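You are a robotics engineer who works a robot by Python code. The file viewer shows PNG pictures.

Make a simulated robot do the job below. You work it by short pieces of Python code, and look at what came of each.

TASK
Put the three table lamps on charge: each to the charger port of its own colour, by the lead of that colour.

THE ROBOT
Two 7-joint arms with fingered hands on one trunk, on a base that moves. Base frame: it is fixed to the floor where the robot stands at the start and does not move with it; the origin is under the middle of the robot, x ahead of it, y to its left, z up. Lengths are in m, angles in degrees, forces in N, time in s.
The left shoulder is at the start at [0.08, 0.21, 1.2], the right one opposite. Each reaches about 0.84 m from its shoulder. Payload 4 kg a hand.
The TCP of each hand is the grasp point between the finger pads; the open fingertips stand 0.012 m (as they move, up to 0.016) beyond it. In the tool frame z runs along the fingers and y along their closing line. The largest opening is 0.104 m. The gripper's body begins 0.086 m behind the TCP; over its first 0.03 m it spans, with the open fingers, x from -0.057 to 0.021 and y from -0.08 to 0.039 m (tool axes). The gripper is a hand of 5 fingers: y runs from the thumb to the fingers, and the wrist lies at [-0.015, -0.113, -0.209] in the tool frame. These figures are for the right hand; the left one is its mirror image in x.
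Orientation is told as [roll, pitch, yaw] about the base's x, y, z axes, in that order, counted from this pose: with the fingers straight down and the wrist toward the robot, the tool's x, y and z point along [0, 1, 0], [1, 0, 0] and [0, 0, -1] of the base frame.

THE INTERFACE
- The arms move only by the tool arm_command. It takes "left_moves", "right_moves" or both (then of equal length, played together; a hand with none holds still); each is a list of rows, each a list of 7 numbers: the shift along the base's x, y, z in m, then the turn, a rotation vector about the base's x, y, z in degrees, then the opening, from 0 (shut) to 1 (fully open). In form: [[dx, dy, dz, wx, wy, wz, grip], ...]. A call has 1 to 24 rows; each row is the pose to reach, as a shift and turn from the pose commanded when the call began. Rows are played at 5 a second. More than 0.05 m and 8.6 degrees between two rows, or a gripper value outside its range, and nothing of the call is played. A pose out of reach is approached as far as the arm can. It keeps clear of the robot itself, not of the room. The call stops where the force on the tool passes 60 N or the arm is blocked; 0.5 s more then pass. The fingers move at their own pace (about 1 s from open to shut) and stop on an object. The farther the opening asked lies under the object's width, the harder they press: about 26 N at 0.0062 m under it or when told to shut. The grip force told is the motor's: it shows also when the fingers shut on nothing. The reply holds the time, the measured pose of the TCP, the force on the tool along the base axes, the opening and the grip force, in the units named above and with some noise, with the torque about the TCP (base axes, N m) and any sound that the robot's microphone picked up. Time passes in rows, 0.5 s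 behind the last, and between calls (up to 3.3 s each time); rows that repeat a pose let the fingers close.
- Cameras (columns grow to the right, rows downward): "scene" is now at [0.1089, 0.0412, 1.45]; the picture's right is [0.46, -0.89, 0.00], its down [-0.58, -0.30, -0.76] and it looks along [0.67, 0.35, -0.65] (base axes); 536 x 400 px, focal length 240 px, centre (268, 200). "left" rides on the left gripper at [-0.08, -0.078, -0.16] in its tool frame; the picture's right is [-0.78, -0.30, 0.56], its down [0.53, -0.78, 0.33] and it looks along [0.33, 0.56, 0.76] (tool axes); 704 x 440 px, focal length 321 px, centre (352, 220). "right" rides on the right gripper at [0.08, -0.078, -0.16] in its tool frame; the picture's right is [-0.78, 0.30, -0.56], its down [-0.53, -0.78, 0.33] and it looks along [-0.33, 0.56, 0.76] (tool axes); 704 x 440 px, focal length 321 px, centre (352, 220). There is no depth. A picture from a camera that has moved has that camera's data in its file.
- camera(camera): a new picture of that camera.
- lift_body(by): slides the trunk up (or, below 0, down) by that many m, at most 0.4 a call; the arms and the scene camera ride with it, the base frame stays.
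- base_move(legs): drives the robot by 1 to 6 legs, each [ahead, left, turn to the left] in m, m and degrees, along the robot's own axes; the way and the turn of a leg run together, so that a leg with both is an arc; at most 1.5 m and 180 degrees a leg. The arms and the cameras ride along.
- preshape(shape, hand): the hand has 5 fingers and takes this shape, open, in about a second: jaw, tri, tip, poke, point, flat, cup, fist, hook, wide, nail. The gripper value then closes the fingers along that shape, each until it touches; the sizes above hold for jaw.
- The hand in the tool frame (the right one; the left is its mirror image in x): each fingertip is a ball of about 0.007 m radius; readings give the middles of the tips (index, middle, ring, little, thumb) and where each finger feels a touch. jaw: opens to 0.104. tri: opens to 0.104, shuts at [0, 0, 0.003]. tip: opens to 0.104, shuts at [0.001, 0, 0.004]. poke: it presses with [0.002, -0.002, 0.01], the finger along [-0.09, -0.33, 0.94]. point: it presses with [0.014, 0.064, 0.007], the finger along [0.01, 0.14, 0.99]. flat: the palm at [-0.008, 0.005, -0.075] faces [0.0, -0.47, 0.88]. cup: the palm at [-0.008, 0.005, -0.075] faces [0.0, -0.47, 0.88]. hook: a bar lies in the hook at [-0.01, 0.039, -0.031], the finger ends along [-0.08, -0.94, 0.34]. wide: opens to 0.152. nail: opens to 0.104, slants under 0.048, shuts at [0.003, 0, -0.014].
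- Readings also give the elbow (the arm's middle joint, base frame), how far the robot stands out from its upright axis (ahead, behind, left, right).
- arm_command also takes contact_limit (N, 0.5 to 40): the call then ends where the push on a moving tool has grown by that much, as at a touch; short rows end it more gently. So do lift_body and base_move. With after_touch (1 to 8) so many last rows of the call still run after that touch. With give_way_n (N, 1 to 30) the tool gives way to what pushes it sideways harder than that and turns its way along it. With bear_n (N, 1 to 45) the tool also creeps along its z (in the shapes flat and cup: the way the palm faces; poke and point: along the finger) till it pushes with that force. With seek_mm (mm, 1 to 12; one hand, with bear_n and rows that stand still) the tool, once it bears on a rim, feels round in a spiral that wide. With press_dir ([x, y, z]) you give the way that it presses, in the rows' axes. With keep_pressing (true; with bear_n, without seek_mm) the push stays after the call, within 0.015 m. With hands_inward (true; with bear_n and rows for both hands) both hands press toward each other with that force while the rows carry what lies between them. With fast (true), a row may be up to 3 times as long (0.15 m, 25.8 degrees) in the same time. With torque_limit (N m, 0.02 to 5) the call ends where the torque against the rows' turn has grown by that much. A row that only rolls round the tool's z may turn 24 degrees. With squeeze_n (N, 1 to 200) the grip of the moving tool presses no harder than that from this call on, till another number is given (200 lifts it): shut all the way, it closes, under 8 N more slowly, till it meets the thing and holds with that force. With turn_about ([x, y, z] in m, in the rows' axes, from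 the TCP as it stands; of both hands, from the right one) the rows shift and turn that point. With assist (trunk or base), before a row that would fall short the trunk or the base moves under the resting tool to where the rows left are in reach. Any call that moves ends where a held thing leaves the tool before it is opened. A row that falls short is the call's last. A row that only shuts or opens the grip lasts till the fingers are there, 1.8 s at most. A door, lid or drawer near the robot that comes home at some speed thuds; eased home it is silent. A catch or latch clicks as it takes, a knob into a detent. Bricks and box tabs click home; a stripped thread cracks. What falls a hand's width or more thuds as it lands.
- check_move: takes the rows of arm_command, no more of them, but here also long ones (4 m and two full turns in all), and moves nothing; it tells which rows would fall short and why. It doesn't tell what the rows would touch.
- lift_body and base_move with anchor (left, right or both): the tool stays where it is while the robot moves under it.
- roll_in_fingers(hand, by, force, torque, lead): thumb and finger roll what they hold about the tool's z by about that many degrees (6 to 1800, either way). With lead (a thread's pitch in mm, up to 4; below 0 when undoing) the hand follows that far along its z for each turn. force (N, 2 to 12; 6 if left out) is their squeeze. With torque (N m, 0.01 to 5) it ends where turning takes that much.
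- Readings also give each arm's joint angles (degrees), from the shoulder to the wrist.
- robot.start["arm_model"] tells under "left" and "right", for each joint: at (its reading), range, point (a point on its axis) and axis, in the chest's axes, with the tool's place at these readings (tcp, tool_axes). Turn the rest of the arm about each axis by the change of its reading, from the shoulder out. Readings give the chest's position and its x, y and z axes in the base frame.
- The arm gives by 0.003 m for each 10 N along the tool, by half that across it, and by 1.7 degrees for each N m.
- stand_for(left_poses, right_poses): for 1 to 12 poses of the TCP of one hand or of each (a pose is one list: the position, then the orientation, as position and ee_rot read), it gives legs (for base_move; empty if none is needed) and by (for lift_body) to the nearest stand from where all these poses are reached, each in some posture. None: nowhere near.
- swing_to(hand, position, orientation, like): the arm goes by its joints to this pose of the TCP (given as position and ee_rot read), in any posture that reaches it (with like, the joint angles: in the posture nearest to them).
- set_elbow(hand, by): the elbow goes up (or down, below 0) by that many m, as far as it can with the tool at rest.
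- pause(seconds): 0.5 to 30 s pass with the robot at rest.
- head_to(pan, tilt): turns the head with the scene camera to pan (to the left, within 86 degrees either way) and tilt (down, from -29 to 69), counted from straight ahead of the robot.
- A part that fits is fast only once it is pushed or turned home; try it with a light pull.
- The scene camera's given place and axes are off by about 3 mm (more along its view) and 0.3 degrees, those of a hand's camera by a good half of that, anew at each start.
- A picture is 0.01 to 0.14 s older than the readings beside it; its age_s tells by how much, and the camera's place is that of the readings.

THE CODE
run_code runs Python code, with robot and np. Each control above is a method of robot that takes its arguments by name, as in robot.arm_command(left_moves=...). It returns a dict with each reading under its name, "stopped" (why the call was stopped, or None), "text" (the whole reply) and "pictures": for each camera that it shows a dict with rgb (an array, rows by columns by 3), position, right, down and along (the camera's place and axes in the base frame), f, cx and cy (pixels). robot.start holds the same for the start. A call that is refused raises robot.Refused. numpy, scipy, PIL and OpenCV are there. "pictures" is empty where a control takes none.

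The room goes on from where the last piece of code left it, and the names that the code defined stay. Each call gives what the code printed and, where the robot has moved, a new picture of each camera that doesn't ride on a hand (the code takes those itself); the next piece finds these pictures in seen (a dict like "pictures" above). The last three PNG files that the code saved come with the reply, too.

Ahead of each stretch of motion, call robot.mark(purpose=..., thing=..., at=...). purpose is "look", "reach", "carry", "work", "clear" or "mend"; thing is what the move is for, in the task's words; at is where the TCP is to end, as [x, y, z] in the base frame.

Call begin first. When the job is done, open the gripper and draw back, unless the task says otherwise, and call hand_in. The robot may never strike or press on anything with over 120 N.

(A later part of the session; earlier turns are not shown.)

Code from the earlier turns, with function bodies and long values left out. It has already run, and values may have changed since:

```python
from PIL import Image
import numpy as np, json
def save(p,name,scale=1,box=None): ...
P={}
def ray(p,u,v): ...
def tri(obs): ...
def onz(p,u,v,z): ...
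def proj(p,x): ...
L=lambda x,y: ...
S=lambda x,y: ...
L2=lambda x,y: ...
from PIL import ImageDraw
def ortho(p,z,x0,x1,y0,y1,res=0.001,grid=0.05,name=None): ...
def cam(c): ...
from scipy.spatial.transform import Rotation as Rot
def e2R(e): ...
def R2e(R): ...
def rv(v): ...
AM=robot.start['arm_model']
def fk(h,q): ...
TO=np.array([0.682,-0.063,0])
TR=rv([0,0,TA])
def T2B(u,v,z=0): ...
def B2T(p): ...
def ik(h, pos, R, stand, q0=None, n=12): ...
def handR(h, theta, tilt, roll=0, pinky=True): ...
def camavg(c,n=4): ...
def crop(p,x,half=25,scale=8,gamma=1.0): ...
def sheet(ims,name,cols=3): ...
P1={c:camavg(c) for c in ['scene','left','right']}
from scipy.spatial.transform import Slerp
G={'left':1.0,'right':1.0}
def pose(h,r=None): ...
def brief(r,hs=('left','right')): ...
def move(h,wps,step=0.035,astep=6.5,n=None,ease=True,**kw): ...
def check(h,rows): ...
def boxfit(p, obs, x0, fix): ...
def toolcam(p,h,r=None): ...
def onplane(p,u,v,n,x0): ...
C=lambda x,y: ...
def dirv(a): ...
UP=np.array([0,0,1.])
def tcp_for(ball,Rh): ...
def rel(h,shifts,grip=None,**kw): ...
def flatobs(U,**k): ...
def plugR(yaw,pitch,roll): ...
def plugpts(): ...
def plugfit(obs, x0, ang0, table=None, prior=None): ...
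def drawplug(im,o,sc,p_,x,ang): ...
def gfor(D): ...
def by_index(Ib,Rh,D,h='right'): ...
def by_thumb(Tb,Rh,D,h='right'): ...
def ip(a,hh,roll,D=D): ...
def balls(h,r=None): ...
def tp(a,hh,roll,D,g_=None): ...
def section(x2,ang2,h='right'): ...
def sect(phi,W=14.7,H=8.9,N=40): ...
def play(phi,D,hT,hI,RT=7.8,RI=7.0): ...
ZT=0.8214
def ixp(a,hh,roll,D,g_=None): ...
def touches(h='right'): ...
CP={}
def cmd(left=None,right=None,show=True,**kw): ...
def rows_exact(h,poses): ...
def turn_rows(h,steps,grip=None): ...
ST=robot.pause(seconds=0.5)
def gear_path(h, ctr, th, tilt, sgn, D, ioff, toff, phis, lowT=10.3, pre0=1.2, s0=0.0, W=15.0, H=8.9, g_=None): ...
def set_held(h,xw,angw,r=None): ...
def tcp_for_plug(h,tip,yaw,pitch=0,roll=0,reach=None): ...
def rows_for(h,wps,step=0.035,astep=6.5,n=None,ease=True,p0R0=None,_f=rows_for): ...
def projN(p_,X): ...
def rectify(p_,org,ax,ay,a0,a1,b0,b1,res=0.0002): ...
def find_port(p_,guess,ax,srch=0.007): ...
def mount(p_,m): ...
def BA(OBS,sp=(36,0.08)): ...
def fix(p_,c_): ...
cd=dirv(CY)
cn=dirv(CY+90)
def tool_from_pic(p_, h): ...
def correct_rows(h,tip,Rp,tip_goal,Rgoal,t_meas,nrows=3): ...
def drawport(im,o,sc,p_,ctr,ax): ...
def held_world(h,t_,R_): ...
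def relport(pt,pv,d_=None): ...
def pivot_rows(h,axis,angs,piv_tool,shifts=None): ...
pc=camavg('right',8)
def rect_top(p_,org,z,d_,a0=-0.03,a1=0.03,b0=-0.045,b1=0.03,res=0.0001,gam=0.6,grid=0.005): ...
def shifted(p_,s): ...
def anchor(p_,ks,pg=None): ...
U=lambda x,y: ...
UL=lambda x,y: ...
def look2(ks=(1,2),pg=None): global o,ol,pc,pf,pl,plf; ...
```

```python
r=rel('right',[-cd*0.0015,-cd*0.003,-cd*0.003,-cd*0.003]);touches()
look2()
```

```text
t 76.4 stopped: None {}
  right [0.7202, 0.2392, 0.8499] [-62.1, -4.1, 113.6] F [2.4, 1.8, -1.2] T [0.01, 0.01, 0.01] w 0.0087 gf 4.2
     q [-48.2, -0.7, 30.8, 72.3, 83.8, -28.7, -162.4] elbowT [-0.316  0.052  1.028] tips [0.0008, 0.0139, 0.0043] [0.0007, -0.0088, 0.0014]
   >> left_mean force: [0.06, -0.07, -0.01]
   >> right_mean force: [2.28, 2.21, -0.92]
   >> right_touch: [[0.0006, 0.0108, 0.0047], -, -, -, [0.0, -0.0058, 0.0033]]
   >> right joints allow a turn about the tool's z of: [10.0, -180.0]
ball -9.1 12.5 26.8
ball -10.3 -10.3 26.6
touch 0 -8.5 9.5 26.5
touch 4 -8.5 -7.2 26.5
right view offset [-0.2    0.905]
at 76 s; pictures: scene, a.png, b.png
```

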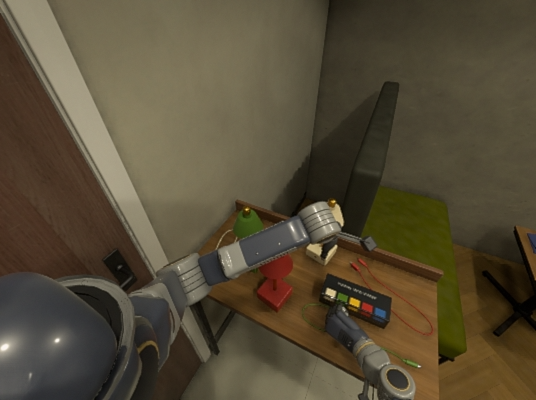

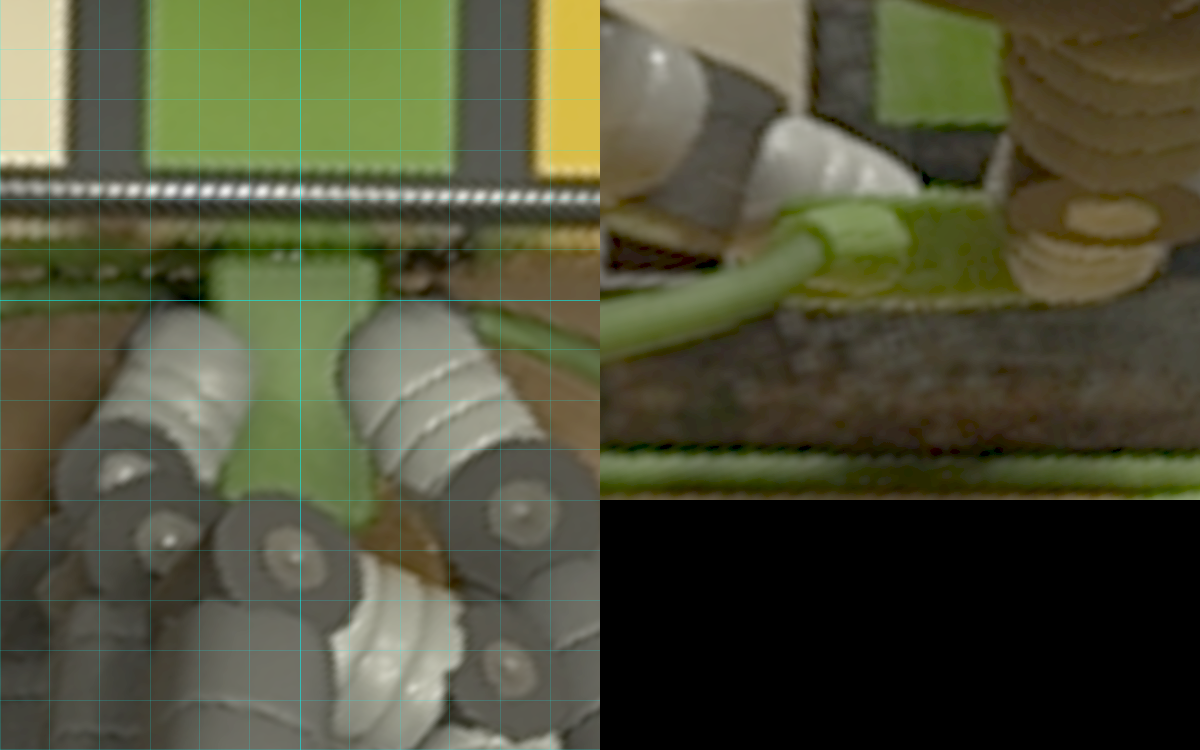

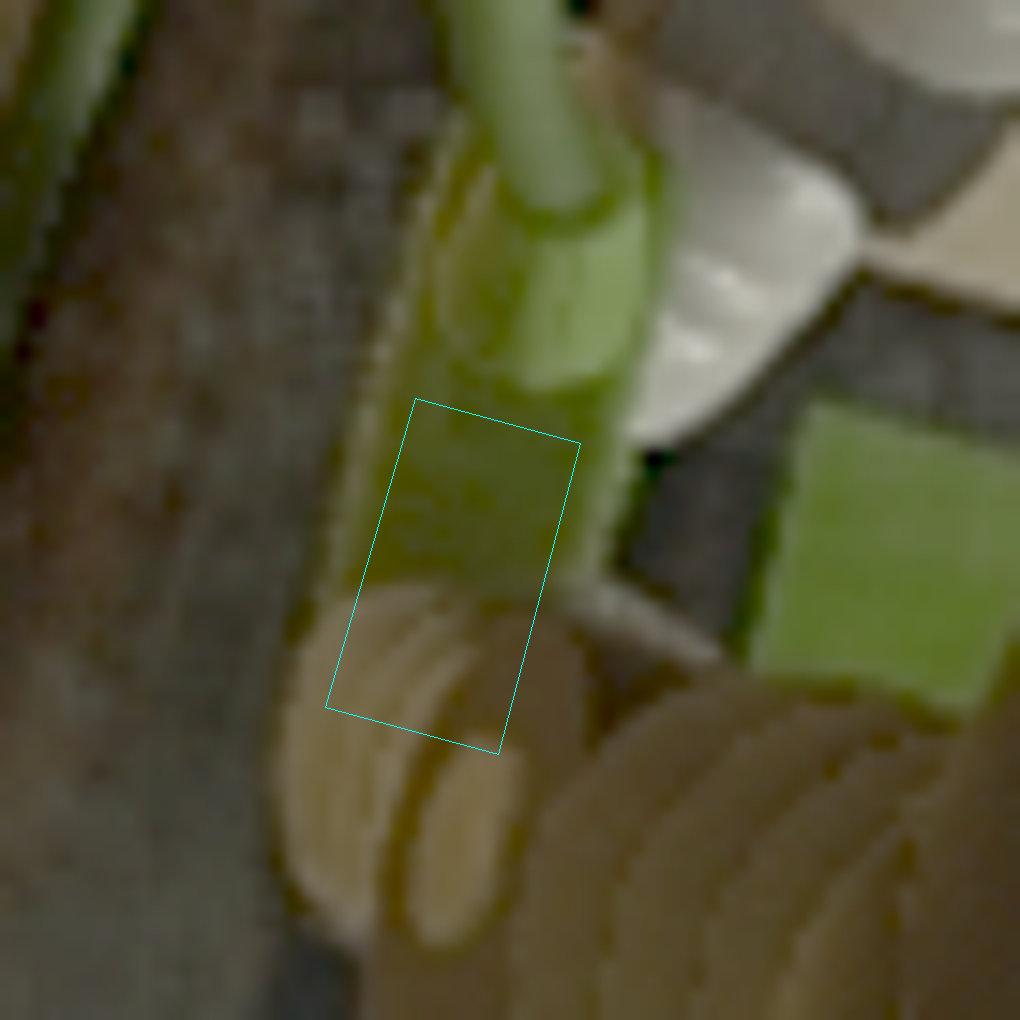

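```python
F1l,F1r,F1s=fix(P1['left'],'left'),fix(P1['right'],'right'),P1['scene'];F0l,F0r,F0s=fix(P['left'],'left'),fix(P['right'],'right'),P['scene']
def TT(obs): x_,e=tri(obs);return B2T(x_).round(3),e
print('door rose',TT([(F0s,215/2.5,510/2.5),(F1s,298/2.5,672/2.5)]))
print('green knob',TT([(F1l,757/1.8,425/1.8),(F1s,618/2.5,527/2.5)]))
print('red knob',TT([(F1l,1135/1.8,410/1.8),(F1s,692/2.5,612/2.5),(F0s,160+385/5,110+217/5)]))
print('white knob',TT([(F1r,362/1.8,155/1.8),(F1s,832/2.5,505/2.5),(F0l,355/1.5,55/1.5)]))
for nm,uv in [('usb rear',(815/1.8,640/1.8)),('usb front',(829/1.8,668/1.8)),('bar rear',(770/1.8,665/1.8)),('bar front',(787/1.8,697/1.8)),('U',(712/1.8,485/1.8))]:
    print(nm,B2T(onz(F1l,*uv,0.830)))
for nm,uv in [('g FL',(847/1.8,572/1.8)),('g FR',(938/1.8,530/1.8)),('r FL',(1062/1.8,588/1.8)),('tab L1',(752/1.8,790/1.8)),('tab L2',(627/1.8,435/1.8))]:
    print(nm,B2T(onz(F1l,*uv,0.8225)))
sc_=cam('scene');save(sc_,'s.png',4,(150,180,450,400))
save(pc,'r.png',1.6)
```

```text
door rose (array([-0.127,  0.834,  1.021]), [0.0016, 0.0016])
green knob (array([0.182, 0.617, 1.071]), [0.0012, 0.0012])
red knob (array([0.096, 0.476, 1.084]), [0.0011, 0.0011, 0.0013])
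white knob (array([0.328, 0.396, 1.084]), [0.0031, 0.0024, 0.0009])
usb rear [0.0982 0.7089 0.83  ]
usb front [0.0746 0.7081 0.83  ]
bar rear [0.0947 0.7562 0.83  ]
bar front [0.0668 0.7531 0.83  ]
U [0.2707 0.7389 0.83  ]
g FL [0.1381 0.658  0.8225]
g FR [0.1368 0.5741 0.8225]
r FL [0.0639 0.5232 0.8225]
tab L1 [0.0135 0.8183 0.8225]
tab L2 [0.3859 0.8158 0.8225]
at 76 s; pictures: s.png, r.png
```

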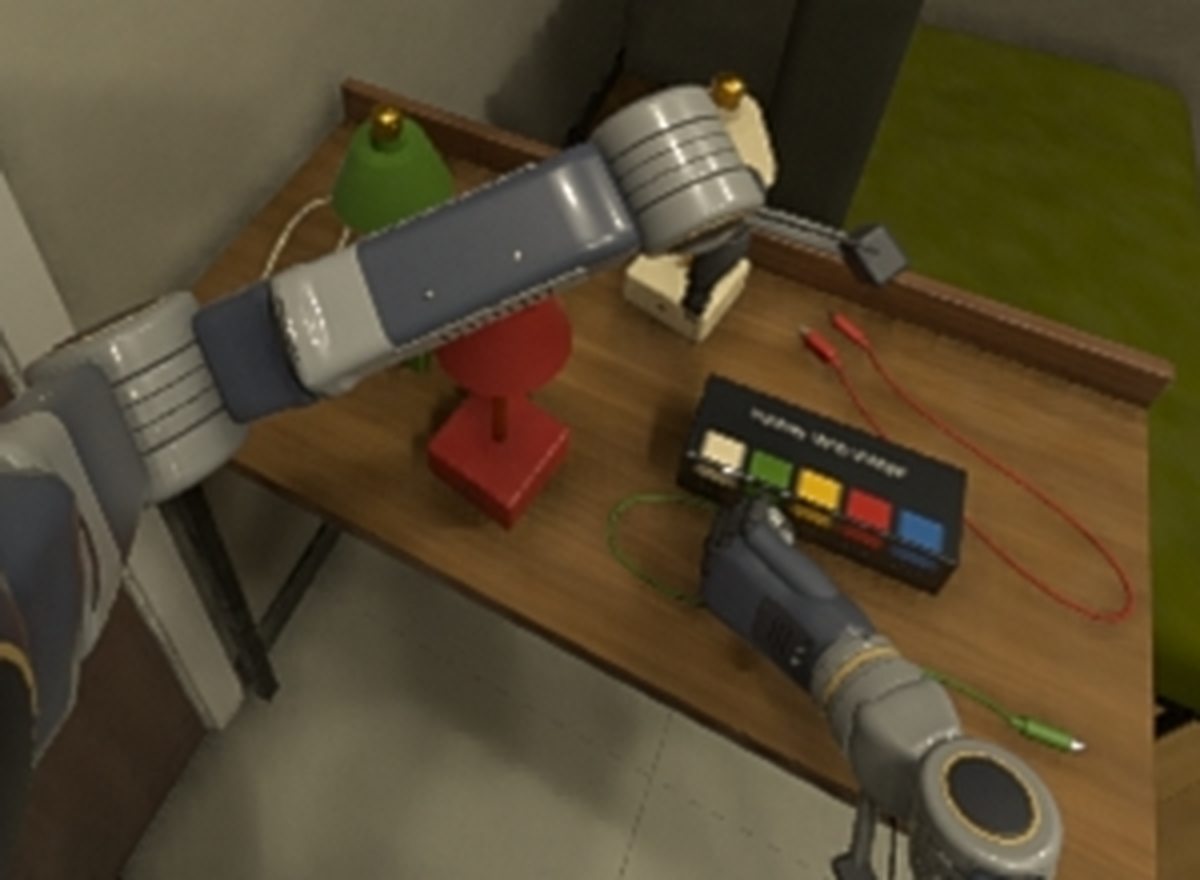

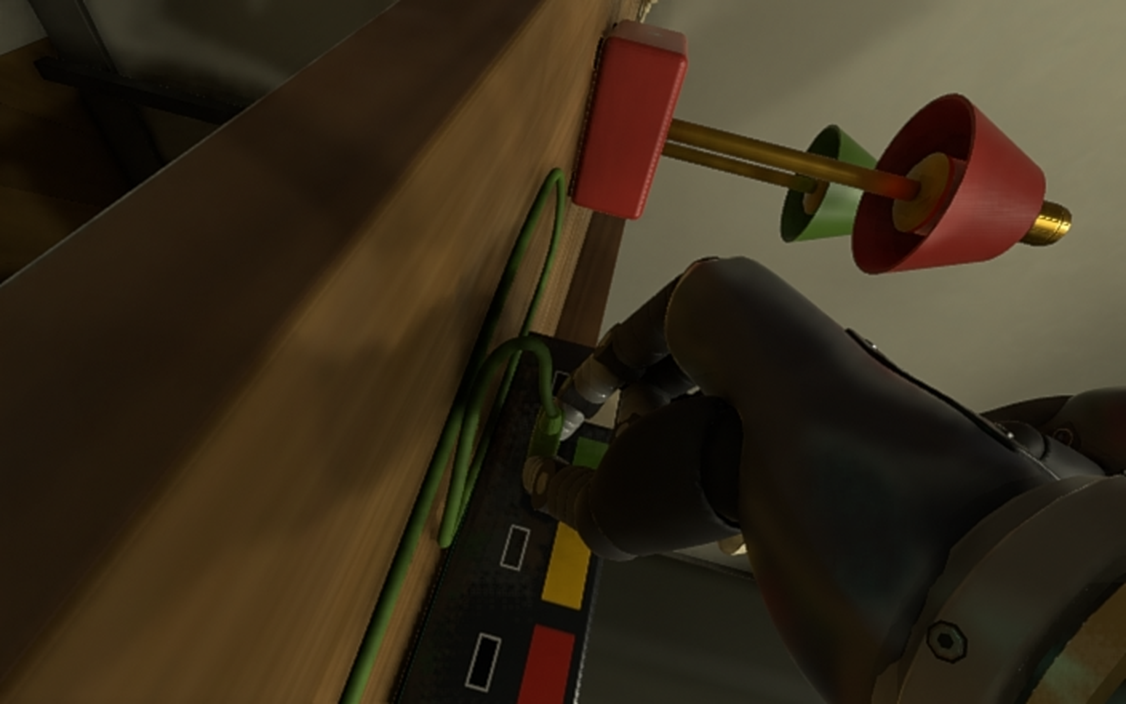

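```python
def hand_spheres(h,D=0.03):
    s=[(0,D/2,0.004,7),(0.002,D/2+0.008,-0.012,9),(0.004,D/2+0.022,-0.038,10),(0.006,D/4+0.026,-0.062,11),(0.008,0.028,-0.085,13),
       (0,-D/2,0.003,8),(0,-D/2-0.011,-0.017,11),(0,-D/2-0.02,-0.04,14),(0,-0.045,-0.065,23),(-0.005,-0.05,-0.1,27),
       (-0.01,0,-0.045,9),(-0.01,0.032,-0.045,10),(-0.027,0.03,-0.052,10),(-0.045,0.022,-0.058,10),(-0.037,-0.008,-0.06,8),(-0.01,0.028,-0.088,13),(-0.03,0.025,-0.088,13),(-0.046,0.015,-0.088,12),
       (-0.035,-0.01,-0.105,22),(0,-0.01,-0.105,22),(-0.035,-0.04,-0.115,22),(-0.015,-0.062,-0.14,34),(-0.015,-0.085,-0.17,40),(-0.015,-0.113,-0.209,54),(0.083,-0.084,-0.168,22),(0.05,-0.085,-0.17,11)]
    a=np.array(s,float);a[:,3]/=1000
    if h=='left': a[:,0]*=-1
    return a
SN=['itip','iDIP','iPIP','i','iMCP','ttip','tIP','t','thenar','tbase','m','mPIP','rPIP','lPIP','l','MCP','MCP','MCP','palm','palm','palm','flange','neck','wrist','camera','bracket']
LAMPS={'green':dict(c=(0.180,0.616),yaw=0.5),'red':dict(c=(0.097,0.477),yaw=-14.5),'white':dict(c=(0.333,0.397),yaw=-14.5)}
def sdbox(p_,c_,yaw,half):
    q=np.abs((p_-np.array(c_))@rv([0,0,yaw]))-np.array(half);return np.linalg.norm(np.maximum(q,0),axis=-1)+np.minimum(q.max(-1),0)
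def sdcone(p_,c_,z0,z1,r0,r1):
    zs=np.linspace(z0,z1,8);rs=np.linspace(r0,r1,8);r_=np.linalg.norm(p_[:,:2]-np.array(c_),axis=1)
    return np.min([np.hypot(np.maximum(r_-rr_,0),p_[:,2]-z_) for z_,rr_ in zip(zs,rs)],0)
def obst(pT):
    o_={}
    for k,l in LAMPS.items():
        o_[k+' shade']=np.minimum(sdcone(pT,l['c'],0.985,1.058,0.053,0.028),sdcone(pT,l['c'],1.058,1.095,0.015,0.013))
        o_[k+' stem']=np.hypot(np.linalg.norm(pT[:,:2]-np.array(l['c']),axis=1),np.maximum(pT[:,2]-1.0,0))-0.005
        o_[k+' base']=sdbox(pT,(*l['c'],0.841),l['yaw'],(0.042,0.042,0.02))
    o_['charger']=sdbox(pT,(0.185,0.246,0.849),2.2,(0.04,0.099,0.028))
    o_['table']=sdbox(pT,(0.21,0.409,0.805),0,(0.21,0.409,0.0164))
    o_['rail']=sdbox(pT,(0.40,0.409,0.84),0,(0.012,0.409,0.025))
    o_['wall']=0.828-pT[:,1]
    o_['handle']=sdbox(pT,(-0.18,0.80,1.02),0,(0.075,0.035,0.015))
    return o_
def clearance(h,poses,D=0.03,lim=0.02,skip=()):
    hs=hand_spheres(h,D);best={}
    for i,(t_,R_) in enumerate(poses):
        pT=((t_+hs[:,:3]@R_.T)-TO)@TR
        for k,dd in obst(pT).items():
            dd=dd-hs[:,3]
            if k in('table',): dd=np.where(np.isin(SN,['itip','ttip']),1,dd)
            j=dd.argmin()
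            if k not in best or dd[j]<best[k][0]: best[k]=(round(float(dd[j]),3),SN[j],i)
    return {k:v_ for k,v_ in best.items() if v_[0]<lim and k not in skip}
def poses_of(h,rows): return [(CP[h][0]+np.array(w[:3]),rv(w[3:6])@CP[h][1]) for w in rows]
def drawhands(p_,name,sc,box=None):
    im=Image.fromarray(p_['rgb']);box=box or (0,0,im.width,im.height);im=im.crop(box);im=im.resize((int(im.width*sc),int(im.height*sc)),Image.LANCZOS);dr=ImageDraw.Draw(im)
    for h in('left','right'):
        t_,R_=pose(h)
        for s in hand_spheres(h):
            X=t_+R_@s[:3];z=(X-p_['position'])@p_['along']
            if z<0.08: continue
            u=(proj(p_,X)-box[:2])*sc;r_=s[3]/z*p_['f']*sc;dr.ellipse([u[0]-r_,u[1]-r_,u[0]+r_,u[1]+r_],outline=(0,255,255))
    for l in LAMPS.values():
        for z,r_ in((0.985,0.053),(1.058,0.028),(1.095,0.013)):
            dr.line([tuple((proj(p_,T2B(l['c'][0]+r_*np.cos(a),l['c'][1]+r_*np.sin(a),z))-box[:2])*sc) for a in np.linspace(0,6.283,30)],fill=(255,255,0))
        for z in(0.8235,0.861):
            dr.line([tuple((proj(p_,T2B(*(np.array(l['c'])+(rv([0,0,l['yaw']])@[a*0.042,b*0.042,0])[:2]),z))-box[:2])*sc) for a,b in((-1,-1),(1,-1),(1,1),(-1,1),(-1,-1))],fill=(255,255,0))
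    im.save(name)
drawhands(sc_,'s.png',4,(150,180,450,400));drawhands(fix(pc,'right'),'r.png',1.6);drawhands(F1l,'l.png',1.6)
```

```text
at 76 s; pictures: s.png, r.png, l.png
```

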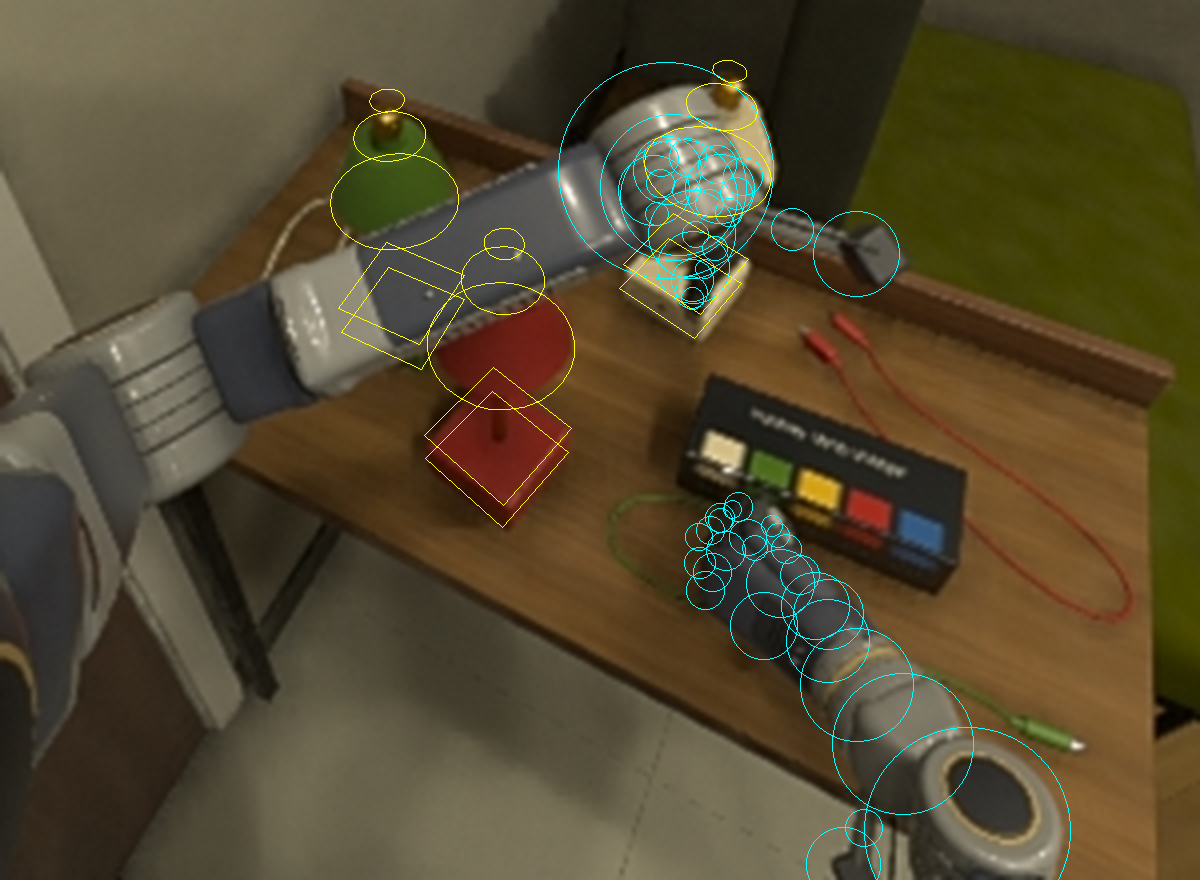

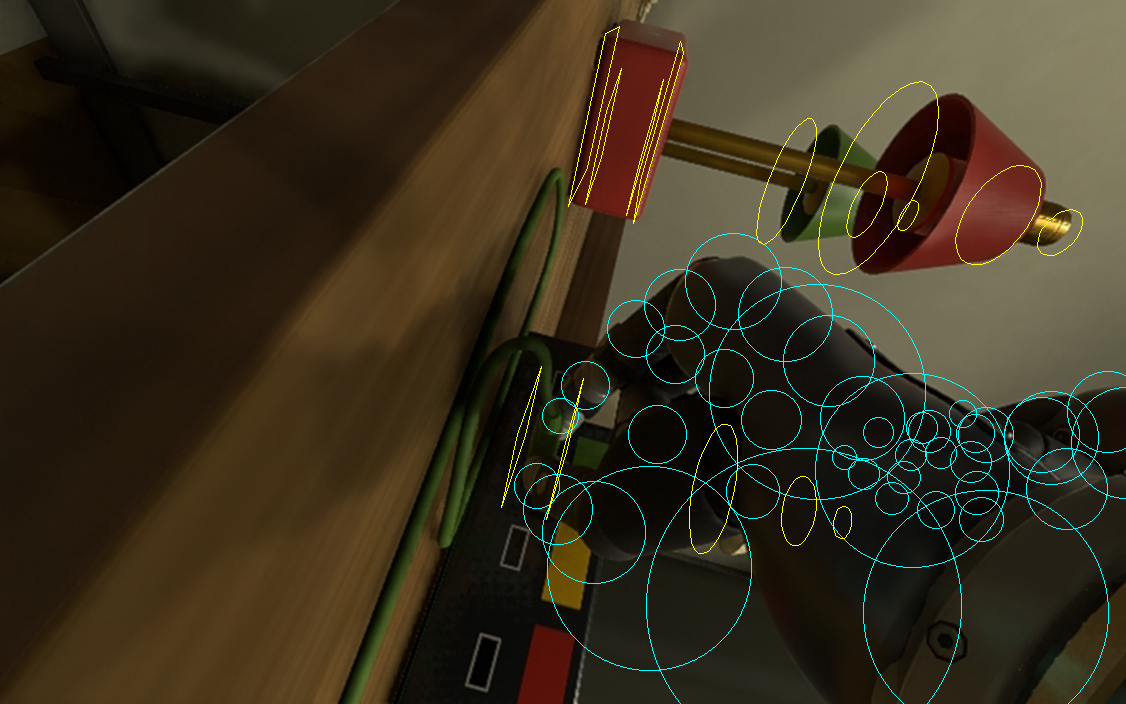

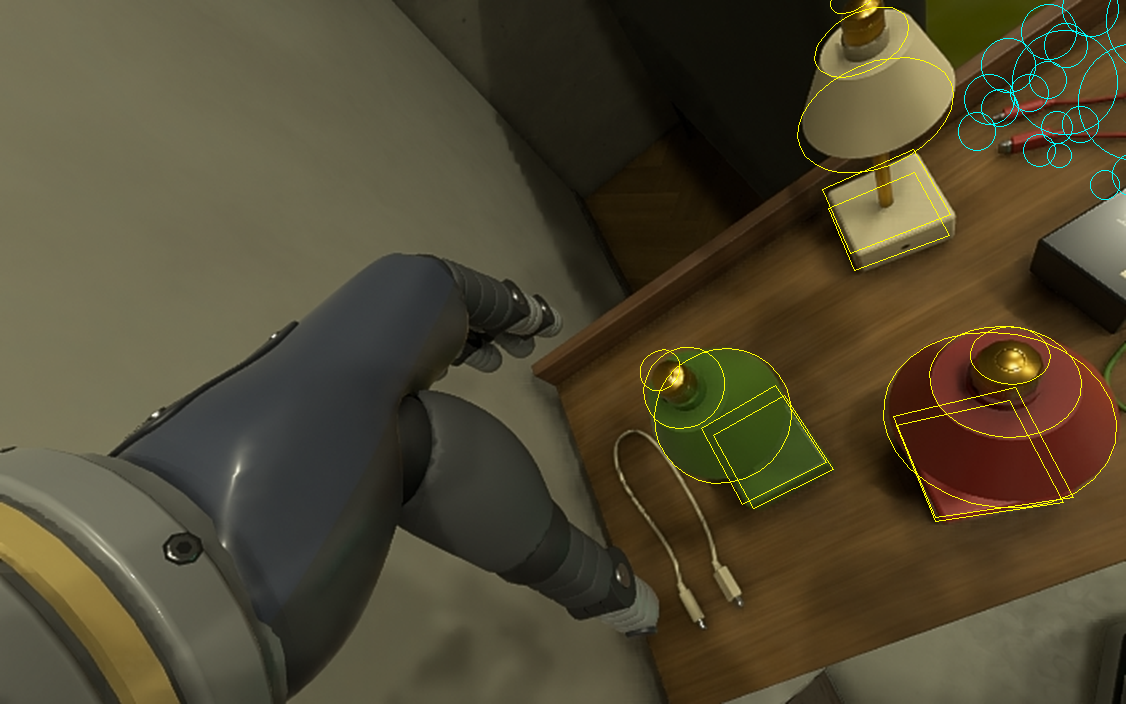

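```python
ps=camavg('scene',4);save(ps,'a.png',2.5)
pl=camavg('left',3);save(pl,'b.png',1.8)
pc=camavg('right',3);save(pc,'c.png',1.8)
print(list(P.keys()),list(P1.keys()))
```

```text
['scene', 'left', 'right'] ['scene', 'left', 'right']
at 76 s; pictures: a.png, b.png, c.png
```

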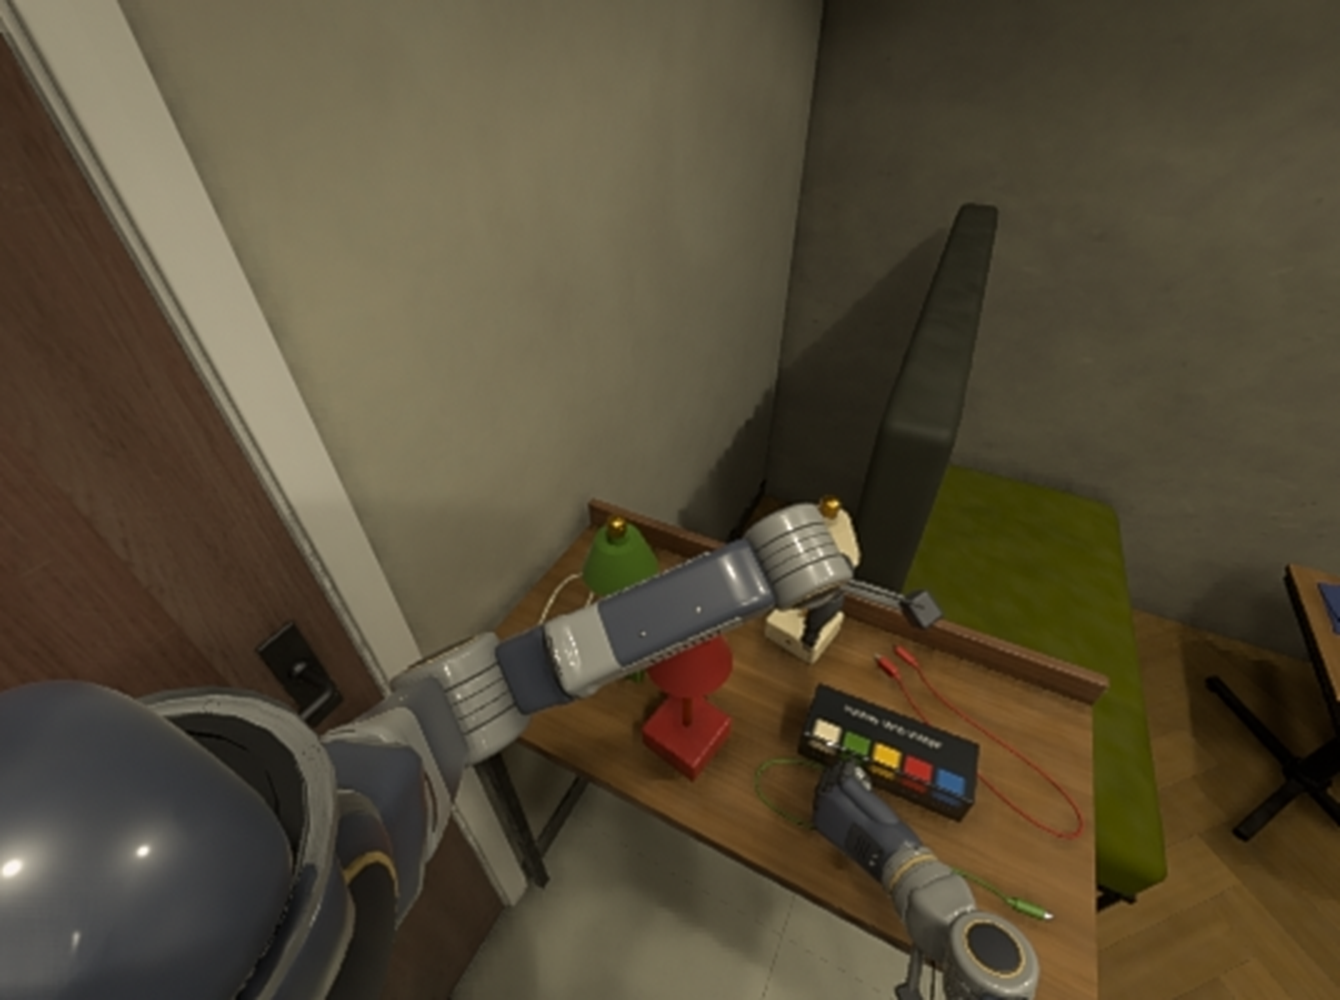

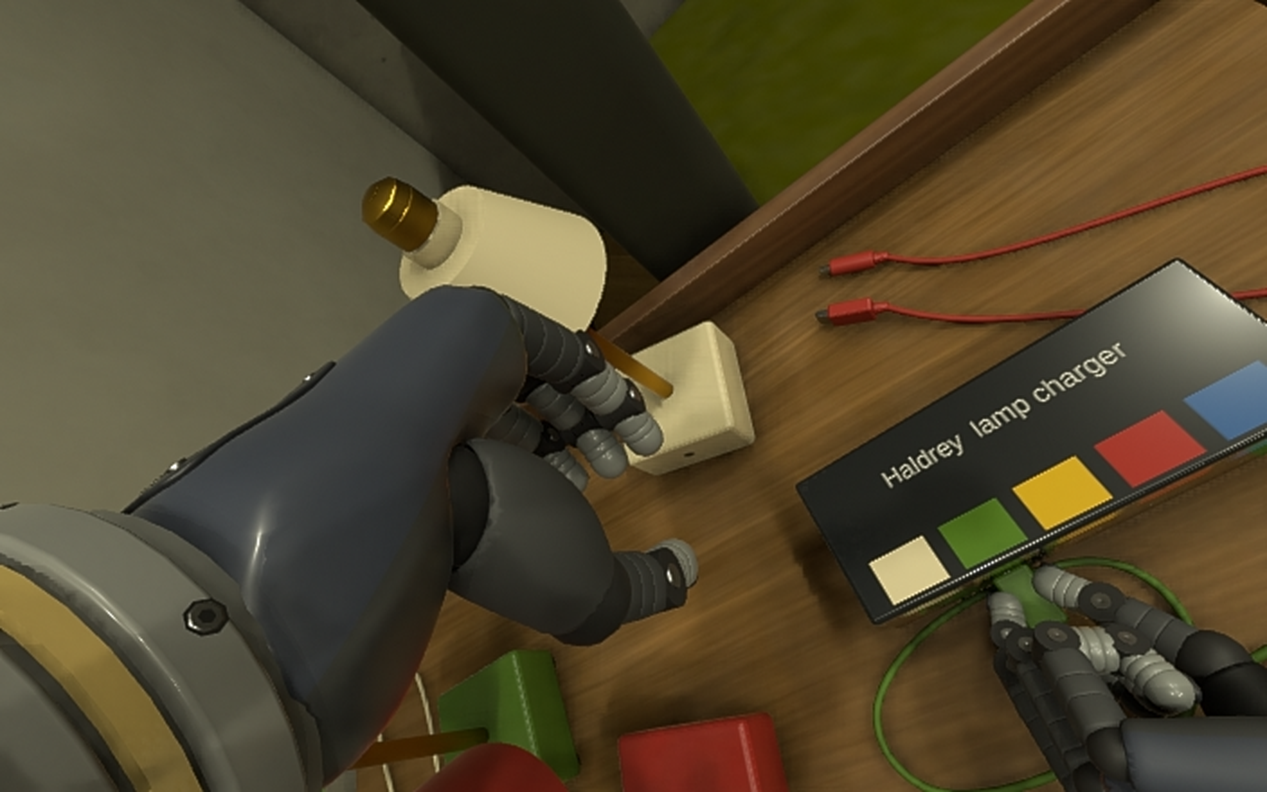

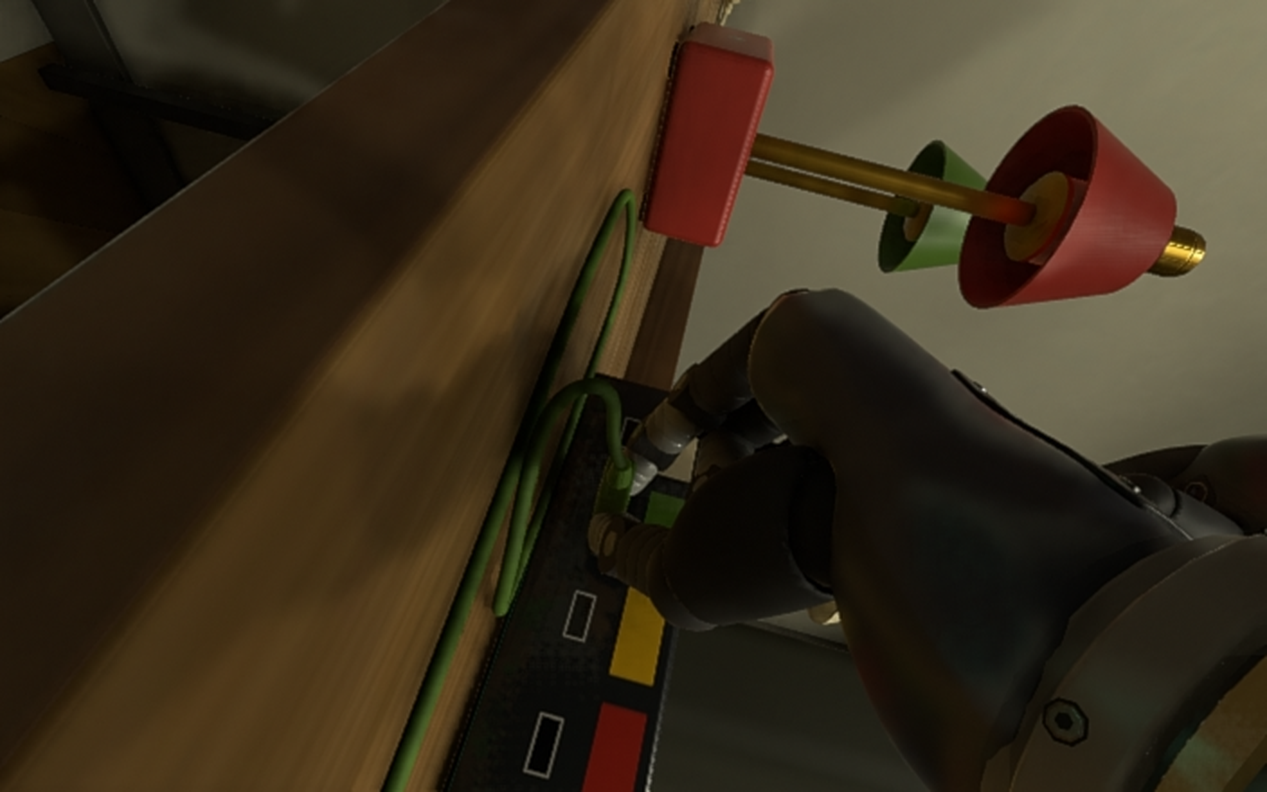

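```python
print(np.array(AM['left']['range']).tolist());print(np.array(AM['right']['range']).tolist())
stand=(0.2455,0.0832,17.5,1.329)
def tb(th): return th+17.5
tests={'pick-30':(T2B(0.089,0.7085,ZT+0.012),handR('left',tb(182),-30,0)),
'pick-30 r-22':(T2B(0.089,0.7085,ZT+0.018),handR('left',tb(182),-30,-23)),
'pick-22':(T2B(0.089,0.7085,ZT+0.012),handR('left',tb(182),-22,0)),
'pick-22 r-22':(T2B(0.089,0.7085,ZT+0.018),handR('left',tb(182),-22,-23)),
'piv-30':(T2B(0.04,0.63,ZT+0.011),handR('left',tb(90),-30,0)),
'piv15':(T2B(0.04,0.63,ZT+0.011),handR('left',tb(90),15,0)),
'piv60':(T2B(0.04,0.63,ZT+0.009),handR('left',tb(90),60,0)),
'mid':(T2B(0.02,0.45,0.88),handR('left',tb(50),60,0)),
'ins':(T2B(0.13,0.318,0.848),handR('left',tb(2),60,0))}
for k,(p_,R_) in tests.items():
    s_=ik('left',p_,R_,stand,ST['left_joint angles'],6)
    print(k,R2e(R_).round(0),clearance('left',[(p_,R_)],lim=0.03))
    for q_ in s_[:3]: print('    ',q_)
```

```text
[[-107.0, 107.0], [-66.0, 124.0], [-147.0, 147.0], [2.0, 147.0], [-164.0, 164.0], [-115.0, 115.0], [-172.0, 172.0]]
[[-107.0, 107.0], [-66.0, 124.0], [-147.0, 147.0], [2.0, 147.0], [-164.0, 164.0], [-115.0, 115.0], [-172.0, 172.0]]
pick-30 [-30.   0. 110.] {'table': (0.014, 'iDIP', 0)}
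     (array([ 58.,   3., -37.,  79., -34., -49.,  98.]), array([-0.31,  0.49,  1.03]))
     (array([ -50.,   14.,   88.,   79.,  140.,   39., -100.]), array([-0.26,  0.41,  1.04]))
     (array([ 79.,   5., -61.,  79., -33., -50., 100.]), array([-0.31,  0.5 ,  1.03]))
pick-30 r-22 [-30. -23. 110.] {'red shade': (0.008, 'camera', 0), 'table': (0.01, 'tIP', 0)}
     (array([ 54.,   2., -45.,  71., -72., -53., 126.]), array([-0.31,  0.48,  1.03]))
     (array([-65.,   8.,  88.,  71.,  96.,  44., -57.]), array([-0.3 ,  0.43,  1.03]))
     (array([ 86.,   6., -83.,  71., -67., -57., 128.]), array([-0.31,  0.51,  1.03]))
pick-22 [-22.   0. 109.] {'green shade': (0.01, 'camera', 0), 'table': (0.015, 'iDIP', 0)}
     (array([ 56.,   9., -41.,  78., -31., -60.,  95.]), array([-0.29,  0.51,  1.03]))
     (array([ -39.,   19.,   79.,   78.,  135.,   47., -106.]), array([-0.23,  0.41,  1.04]))
     (array([ 72.,  12., -63.,  78., -27., -62., 100.]), array([-0.29,  0.54,  1.03]))
pick-22 r-22 [-22. -23. 110.] {'green shade': (0.017, 'camera', 0), 'red shade': (0.002, 'wrist', 0), 'table': (0.011, 'tIP', 0)}
     (array([ 54.,   8., -53.,  69., -61., -65., 118.]), array([-0.29,  0.51,  1.03]))
     (array([-43.,  10.,  63.,  69., 102.,  52., -67.]), array([-0.28,  0.44,  1.03]))
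     (array([ 64.,  10., -67.,  69., -57., -67., 120.]), array([-0.29,  0.53,  1.03]))
piv-30 [-30.  -0.  18.] {'table': (0.013, 'iDIP', 0), 'wall': (0.027, 'wrist', 0), 'handle': (-0.018, 'wrist', 0)}
     (array([ 71.,  14., -28.,  68.,  54., -76., -45.]), array([-0.29,  0.54,  1.03]))
     (array([-85., -52.,  67.,  68., -65.,  36., 139.]), array([-0.33,  0.72,  1.15]))
     (array([  98.,   26.,  -76.,   68., -106.,   62.,  142.]), array([-0.33,  0.6 ,  1.06]))
piv15 [15.  0. 18.] {'table': (0.013, 'iDIP', 0)}
     (array([ 66.,  -8., -34.,  93.,   6., -49., -41.]), array([-0.33,  0.43,  1.03]))
     (array([-38., -12.,  54.,  93.,   7., -47., -19.]), array([-0.36,  0.51,  1.04]))
     (array([ 44.,  -7., -15.,  93.,   6., -48., -37.]), array([-0.34,  0.45,  1.03]))
piv60 [60.  0. 18.] {'red base': (0.012, 'iMCP', 0), 'table': (0.004, 'iDIP', 0)}
     (array([  61.,   42., -133.,   78.,  -25.,  -87.,   58.]), array([-0.21,  0.67,  1.11]))
     (array([ -9.,  -9.,   3.,  78., -75., -51.,  28.]), array([-0.36,  0.49,  1.04]))
     (array([  89.,  -29.,  -53.,   78., -122.,  -21.,   36.]), array([-0.31,  0.33,  1.07]))
mid [ 60.   0. -23.] {'red base': (0.014, 'itip', 0)}
     (array([ -8., -27., -16.,  98., -81., -31.,  15.]), array([-0.45,  0.51,  1.07]))
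     (array([ 49., -43., -32.,  98., 120.,  -5., 144.]), array([-0.45,  0.32,  1.12]))
     (array([ 48., -42., -32.,  98., 122.,  -5., 142.]), array([-0.45,  0.33,  1.12]))
ins [ 60.   0. -70.] {'charger': (0.002, 'ttip', 0), 'table': (0.022, 'iDIP', 0)}
     (array([  67.,   26., -116.,   77.,  -38.,   -2.,   -6.]), array([-0.26,  0.62,  1.07]))
     (array([ -13.,   -4.,    0.,   77., -110.,   26.,   30.]), array([-0.33,  0.49,  1.03]))
     (array([  77.,   19., -114.,   77., -105.,    8.,   50.]), array([-0.29,  0.58,  1.05]))
at 76 s; pictures: none, as the robot has not moved
```

```python
Rl=CP['left'][1]
TILT=-33
Rpick=handR('left',tb(182),TILT,-20)
wl=[(T2B(0.11,0.36,1.04),rv([0,0,8])@Rl,0.25),
    (T2B(-0.005,0.42,1.045),handR('left',tb(120),-8,-3),0.2),
    (T2B(-0.01,0.58,1.0),handR('left',tb(160),-25,-12),0.16),
    (T2B(0.04,0.69,0.925),handR('left',tb(180),TILT,-19),gfor(0.0297)),
    (T2B(0.075,0.705,0.878),Rpick,gfor(0.0297))]
rl=rows_for('left',wl,step=0.04,astep=7.5)
print(len(rl),clearance('left',poses_of('left',rl),lim=0.035))
check('left',rl)
tr_,Rr_=CP['right'];zt=Rr_[:,2]
pr=[(tr_+cd*0.0015,Rr_,0.1),(tr_+cd*0.002,Rr_,0.2),(tr_+cd*0.002,Rr_,0.2),(tr_+cd*0.002-zt*0.004+UP*0.002,Rr_,0.2)]
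rr=rows_exact('right',pr)
print(np.round(rl,3)[[0,1,2,-2,-1]])
```

```text
20 {'red shade': (0.029, 'camera', 19)}
every row is in reach
left fingertips at the last pose, as now bent (base frame): [[0.54, 0.654, 0.887], [0.526, 0.652, 0.878], [0.51, 0.648, 0.873], [0.491, 0.643, 0.876], [0.549, 0.612, 0.869]]
[[ -0.013  -0.008   0.005  -0.     -0.      1.378   0.291]
 [ -0.04   -0.021   0.013  -0.     -0.      4.338   0.273]
 [ -0.072  -0.029   0.02   -0.     -0.      7.677   0.252]
 [ -0.22    0.286  -0.131   2.724 -41.445  82.255   0.141]
 [ -0.212   0.29   -0.142   3.099 -41.568  82.594   0.141]]
at 76 s; pictures: scene
```

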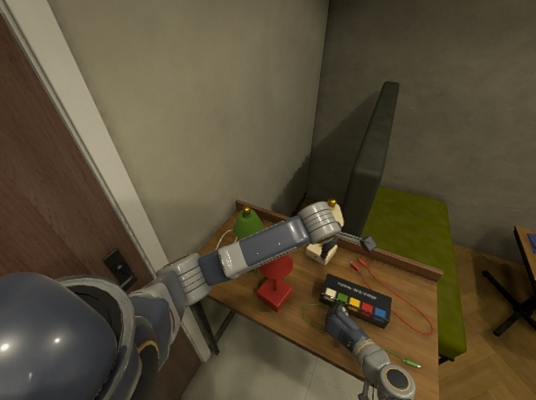

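```python
robot.mark(purpose='reach',thing="white lead's flat plug",at=[float(x) for x in T2B(0.075,0.705,0.878)])
r=robot.preshape(shape='tip',hand='left');print(r['left_shape'],r['left_width'])
G['left']=1.0 if r['left_width']>0.09 else G['left']
Robs=e2R([0,0,17.5])
p4=pr[-1][0]
gsave=G['right'];G['right']=0.2
w2=[(p4-zt*0.02+UP*0.025,Rr_,0.22),(T2B(0.12,0.26,0.945),Slerp([0,1],Rot.from_matrix([Rr_,Robs]))([0.4]).as_matrix()[0],0.26),(T2B(0.19,0.235,1.02),Robs,0.3)]
r2=rows_for('right',w2,step=0.035,astep=7.5,n=18,p0R0=(p4,Rr_))
G['right']=gsave
rr=rows_exact('right',pr+[(p4+np.array(w[:3]),rv(w[3:6])@Rr_,w[6]) for w in r2])
rl=rows_for('left',wl,step=0.04,astep=7.5,n=22)
print(len(rr),len(rl),clearance('right',poses_of('right',rr)[4:],lim=0.02))
print(robot.check_move(left_moves=[[float(x) for x in w] for w in rl],right_moves=[[float(x) for x in w] for w in rr])['text'])
print(np.round(rl,3)[:,6])
```

```text
tip 0.0915
22 22 {'charger': (0.016, 'ttip', 0)}
every row is in reach
left fingertips at the last pose, as now bent (base frame): [[0.524, 0.683, 0.898], [0.516, 0.606, 0.908], [0.5, 0.597, 0.905], [0.487, 0.592, 0.904], [0.56, 0.579, 0.857]]
right fingertips at the last pose, as now bent (base frame): [[0.804, 0.223, 1.016], [0.791, 0.21, 1.075], [0.794, 0.192, 1.082], [0.796, 0.181, 1.088], [0.784, 0.215, 1.018]]
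[0.883 0.632 0.35  0.242 0.23  0.218 0.206 0.197 0.192 0.186 0.181 0.175 0.17  0.164 0.159 0.155 0.151 0.147 0.143 0.141 0.141 0.141]
at 77 s; pictures: scene
```

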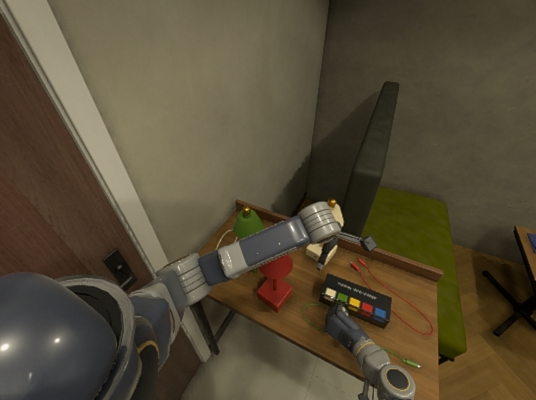

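```python
r=cmd(left=rl,right=rr,squeeze_n=6)
```

```text
t 84.3 stopped: None {}
  left [0.5394, 0.6314, 0.8789] [-33.1, -20.0, 109.6] F [-0.7, -1.0, 0.4] T [0.02, -0.02, 0.0] w 0.0163 gf 0.0
     q [82.5, 40.2, -121.9, 84.4, -29.1, -82.2, 147.9] elbowT [-0.286  0.683  1.108] tips [-0.0006, 0.0136, 0.004] [0.0008, -0.015, 0.0027]
  right [0.7929, 0.2175, 1.0205] [-0.2, 0.0, 17.4] F [0.4, -0.8, 0.0] T [0.02, -0.01, 0.01] w 0.0277 gf 0.0
     q [-33.7, 34.3, 14.8, 85.2, -19.8, -82.5, 15.1] elbowT [-0.172  0.15   1.074] tips [-0.0004, 0.0224, 0.0043] [0.0, -0.0224, 0.003]
   >> left joints allow a turn about the tool's z of: [160.0, -240.0]
   >> right joints allow a turn about the tool's z of: [110.0, -140.0]
at 84 s; pictures: scene
```

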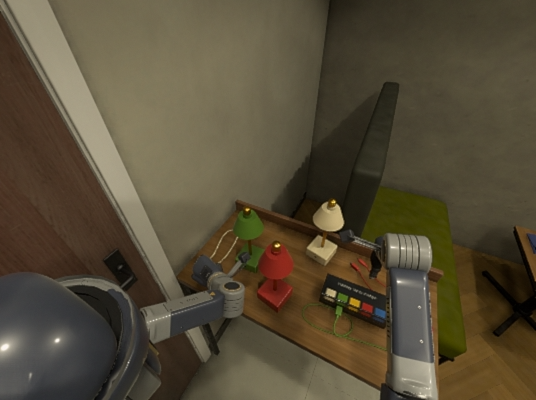

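```python
pl=camavg('left',4);pc=camavg('right',4)
save(pl,'a.png',1.8);save(pc,'b.png',1.8)
plf=fix(pl,'left')
im,o=crop(plf,T2B(0.087,0.7085,ZT+0.008),45,11,0.8);im.save('c.png');print(o)
PW1=plf;PO1=fix(pc,'right')
```

```text
(338, 272)
at 84 s; pictures: a.png, b.png, c.png
```

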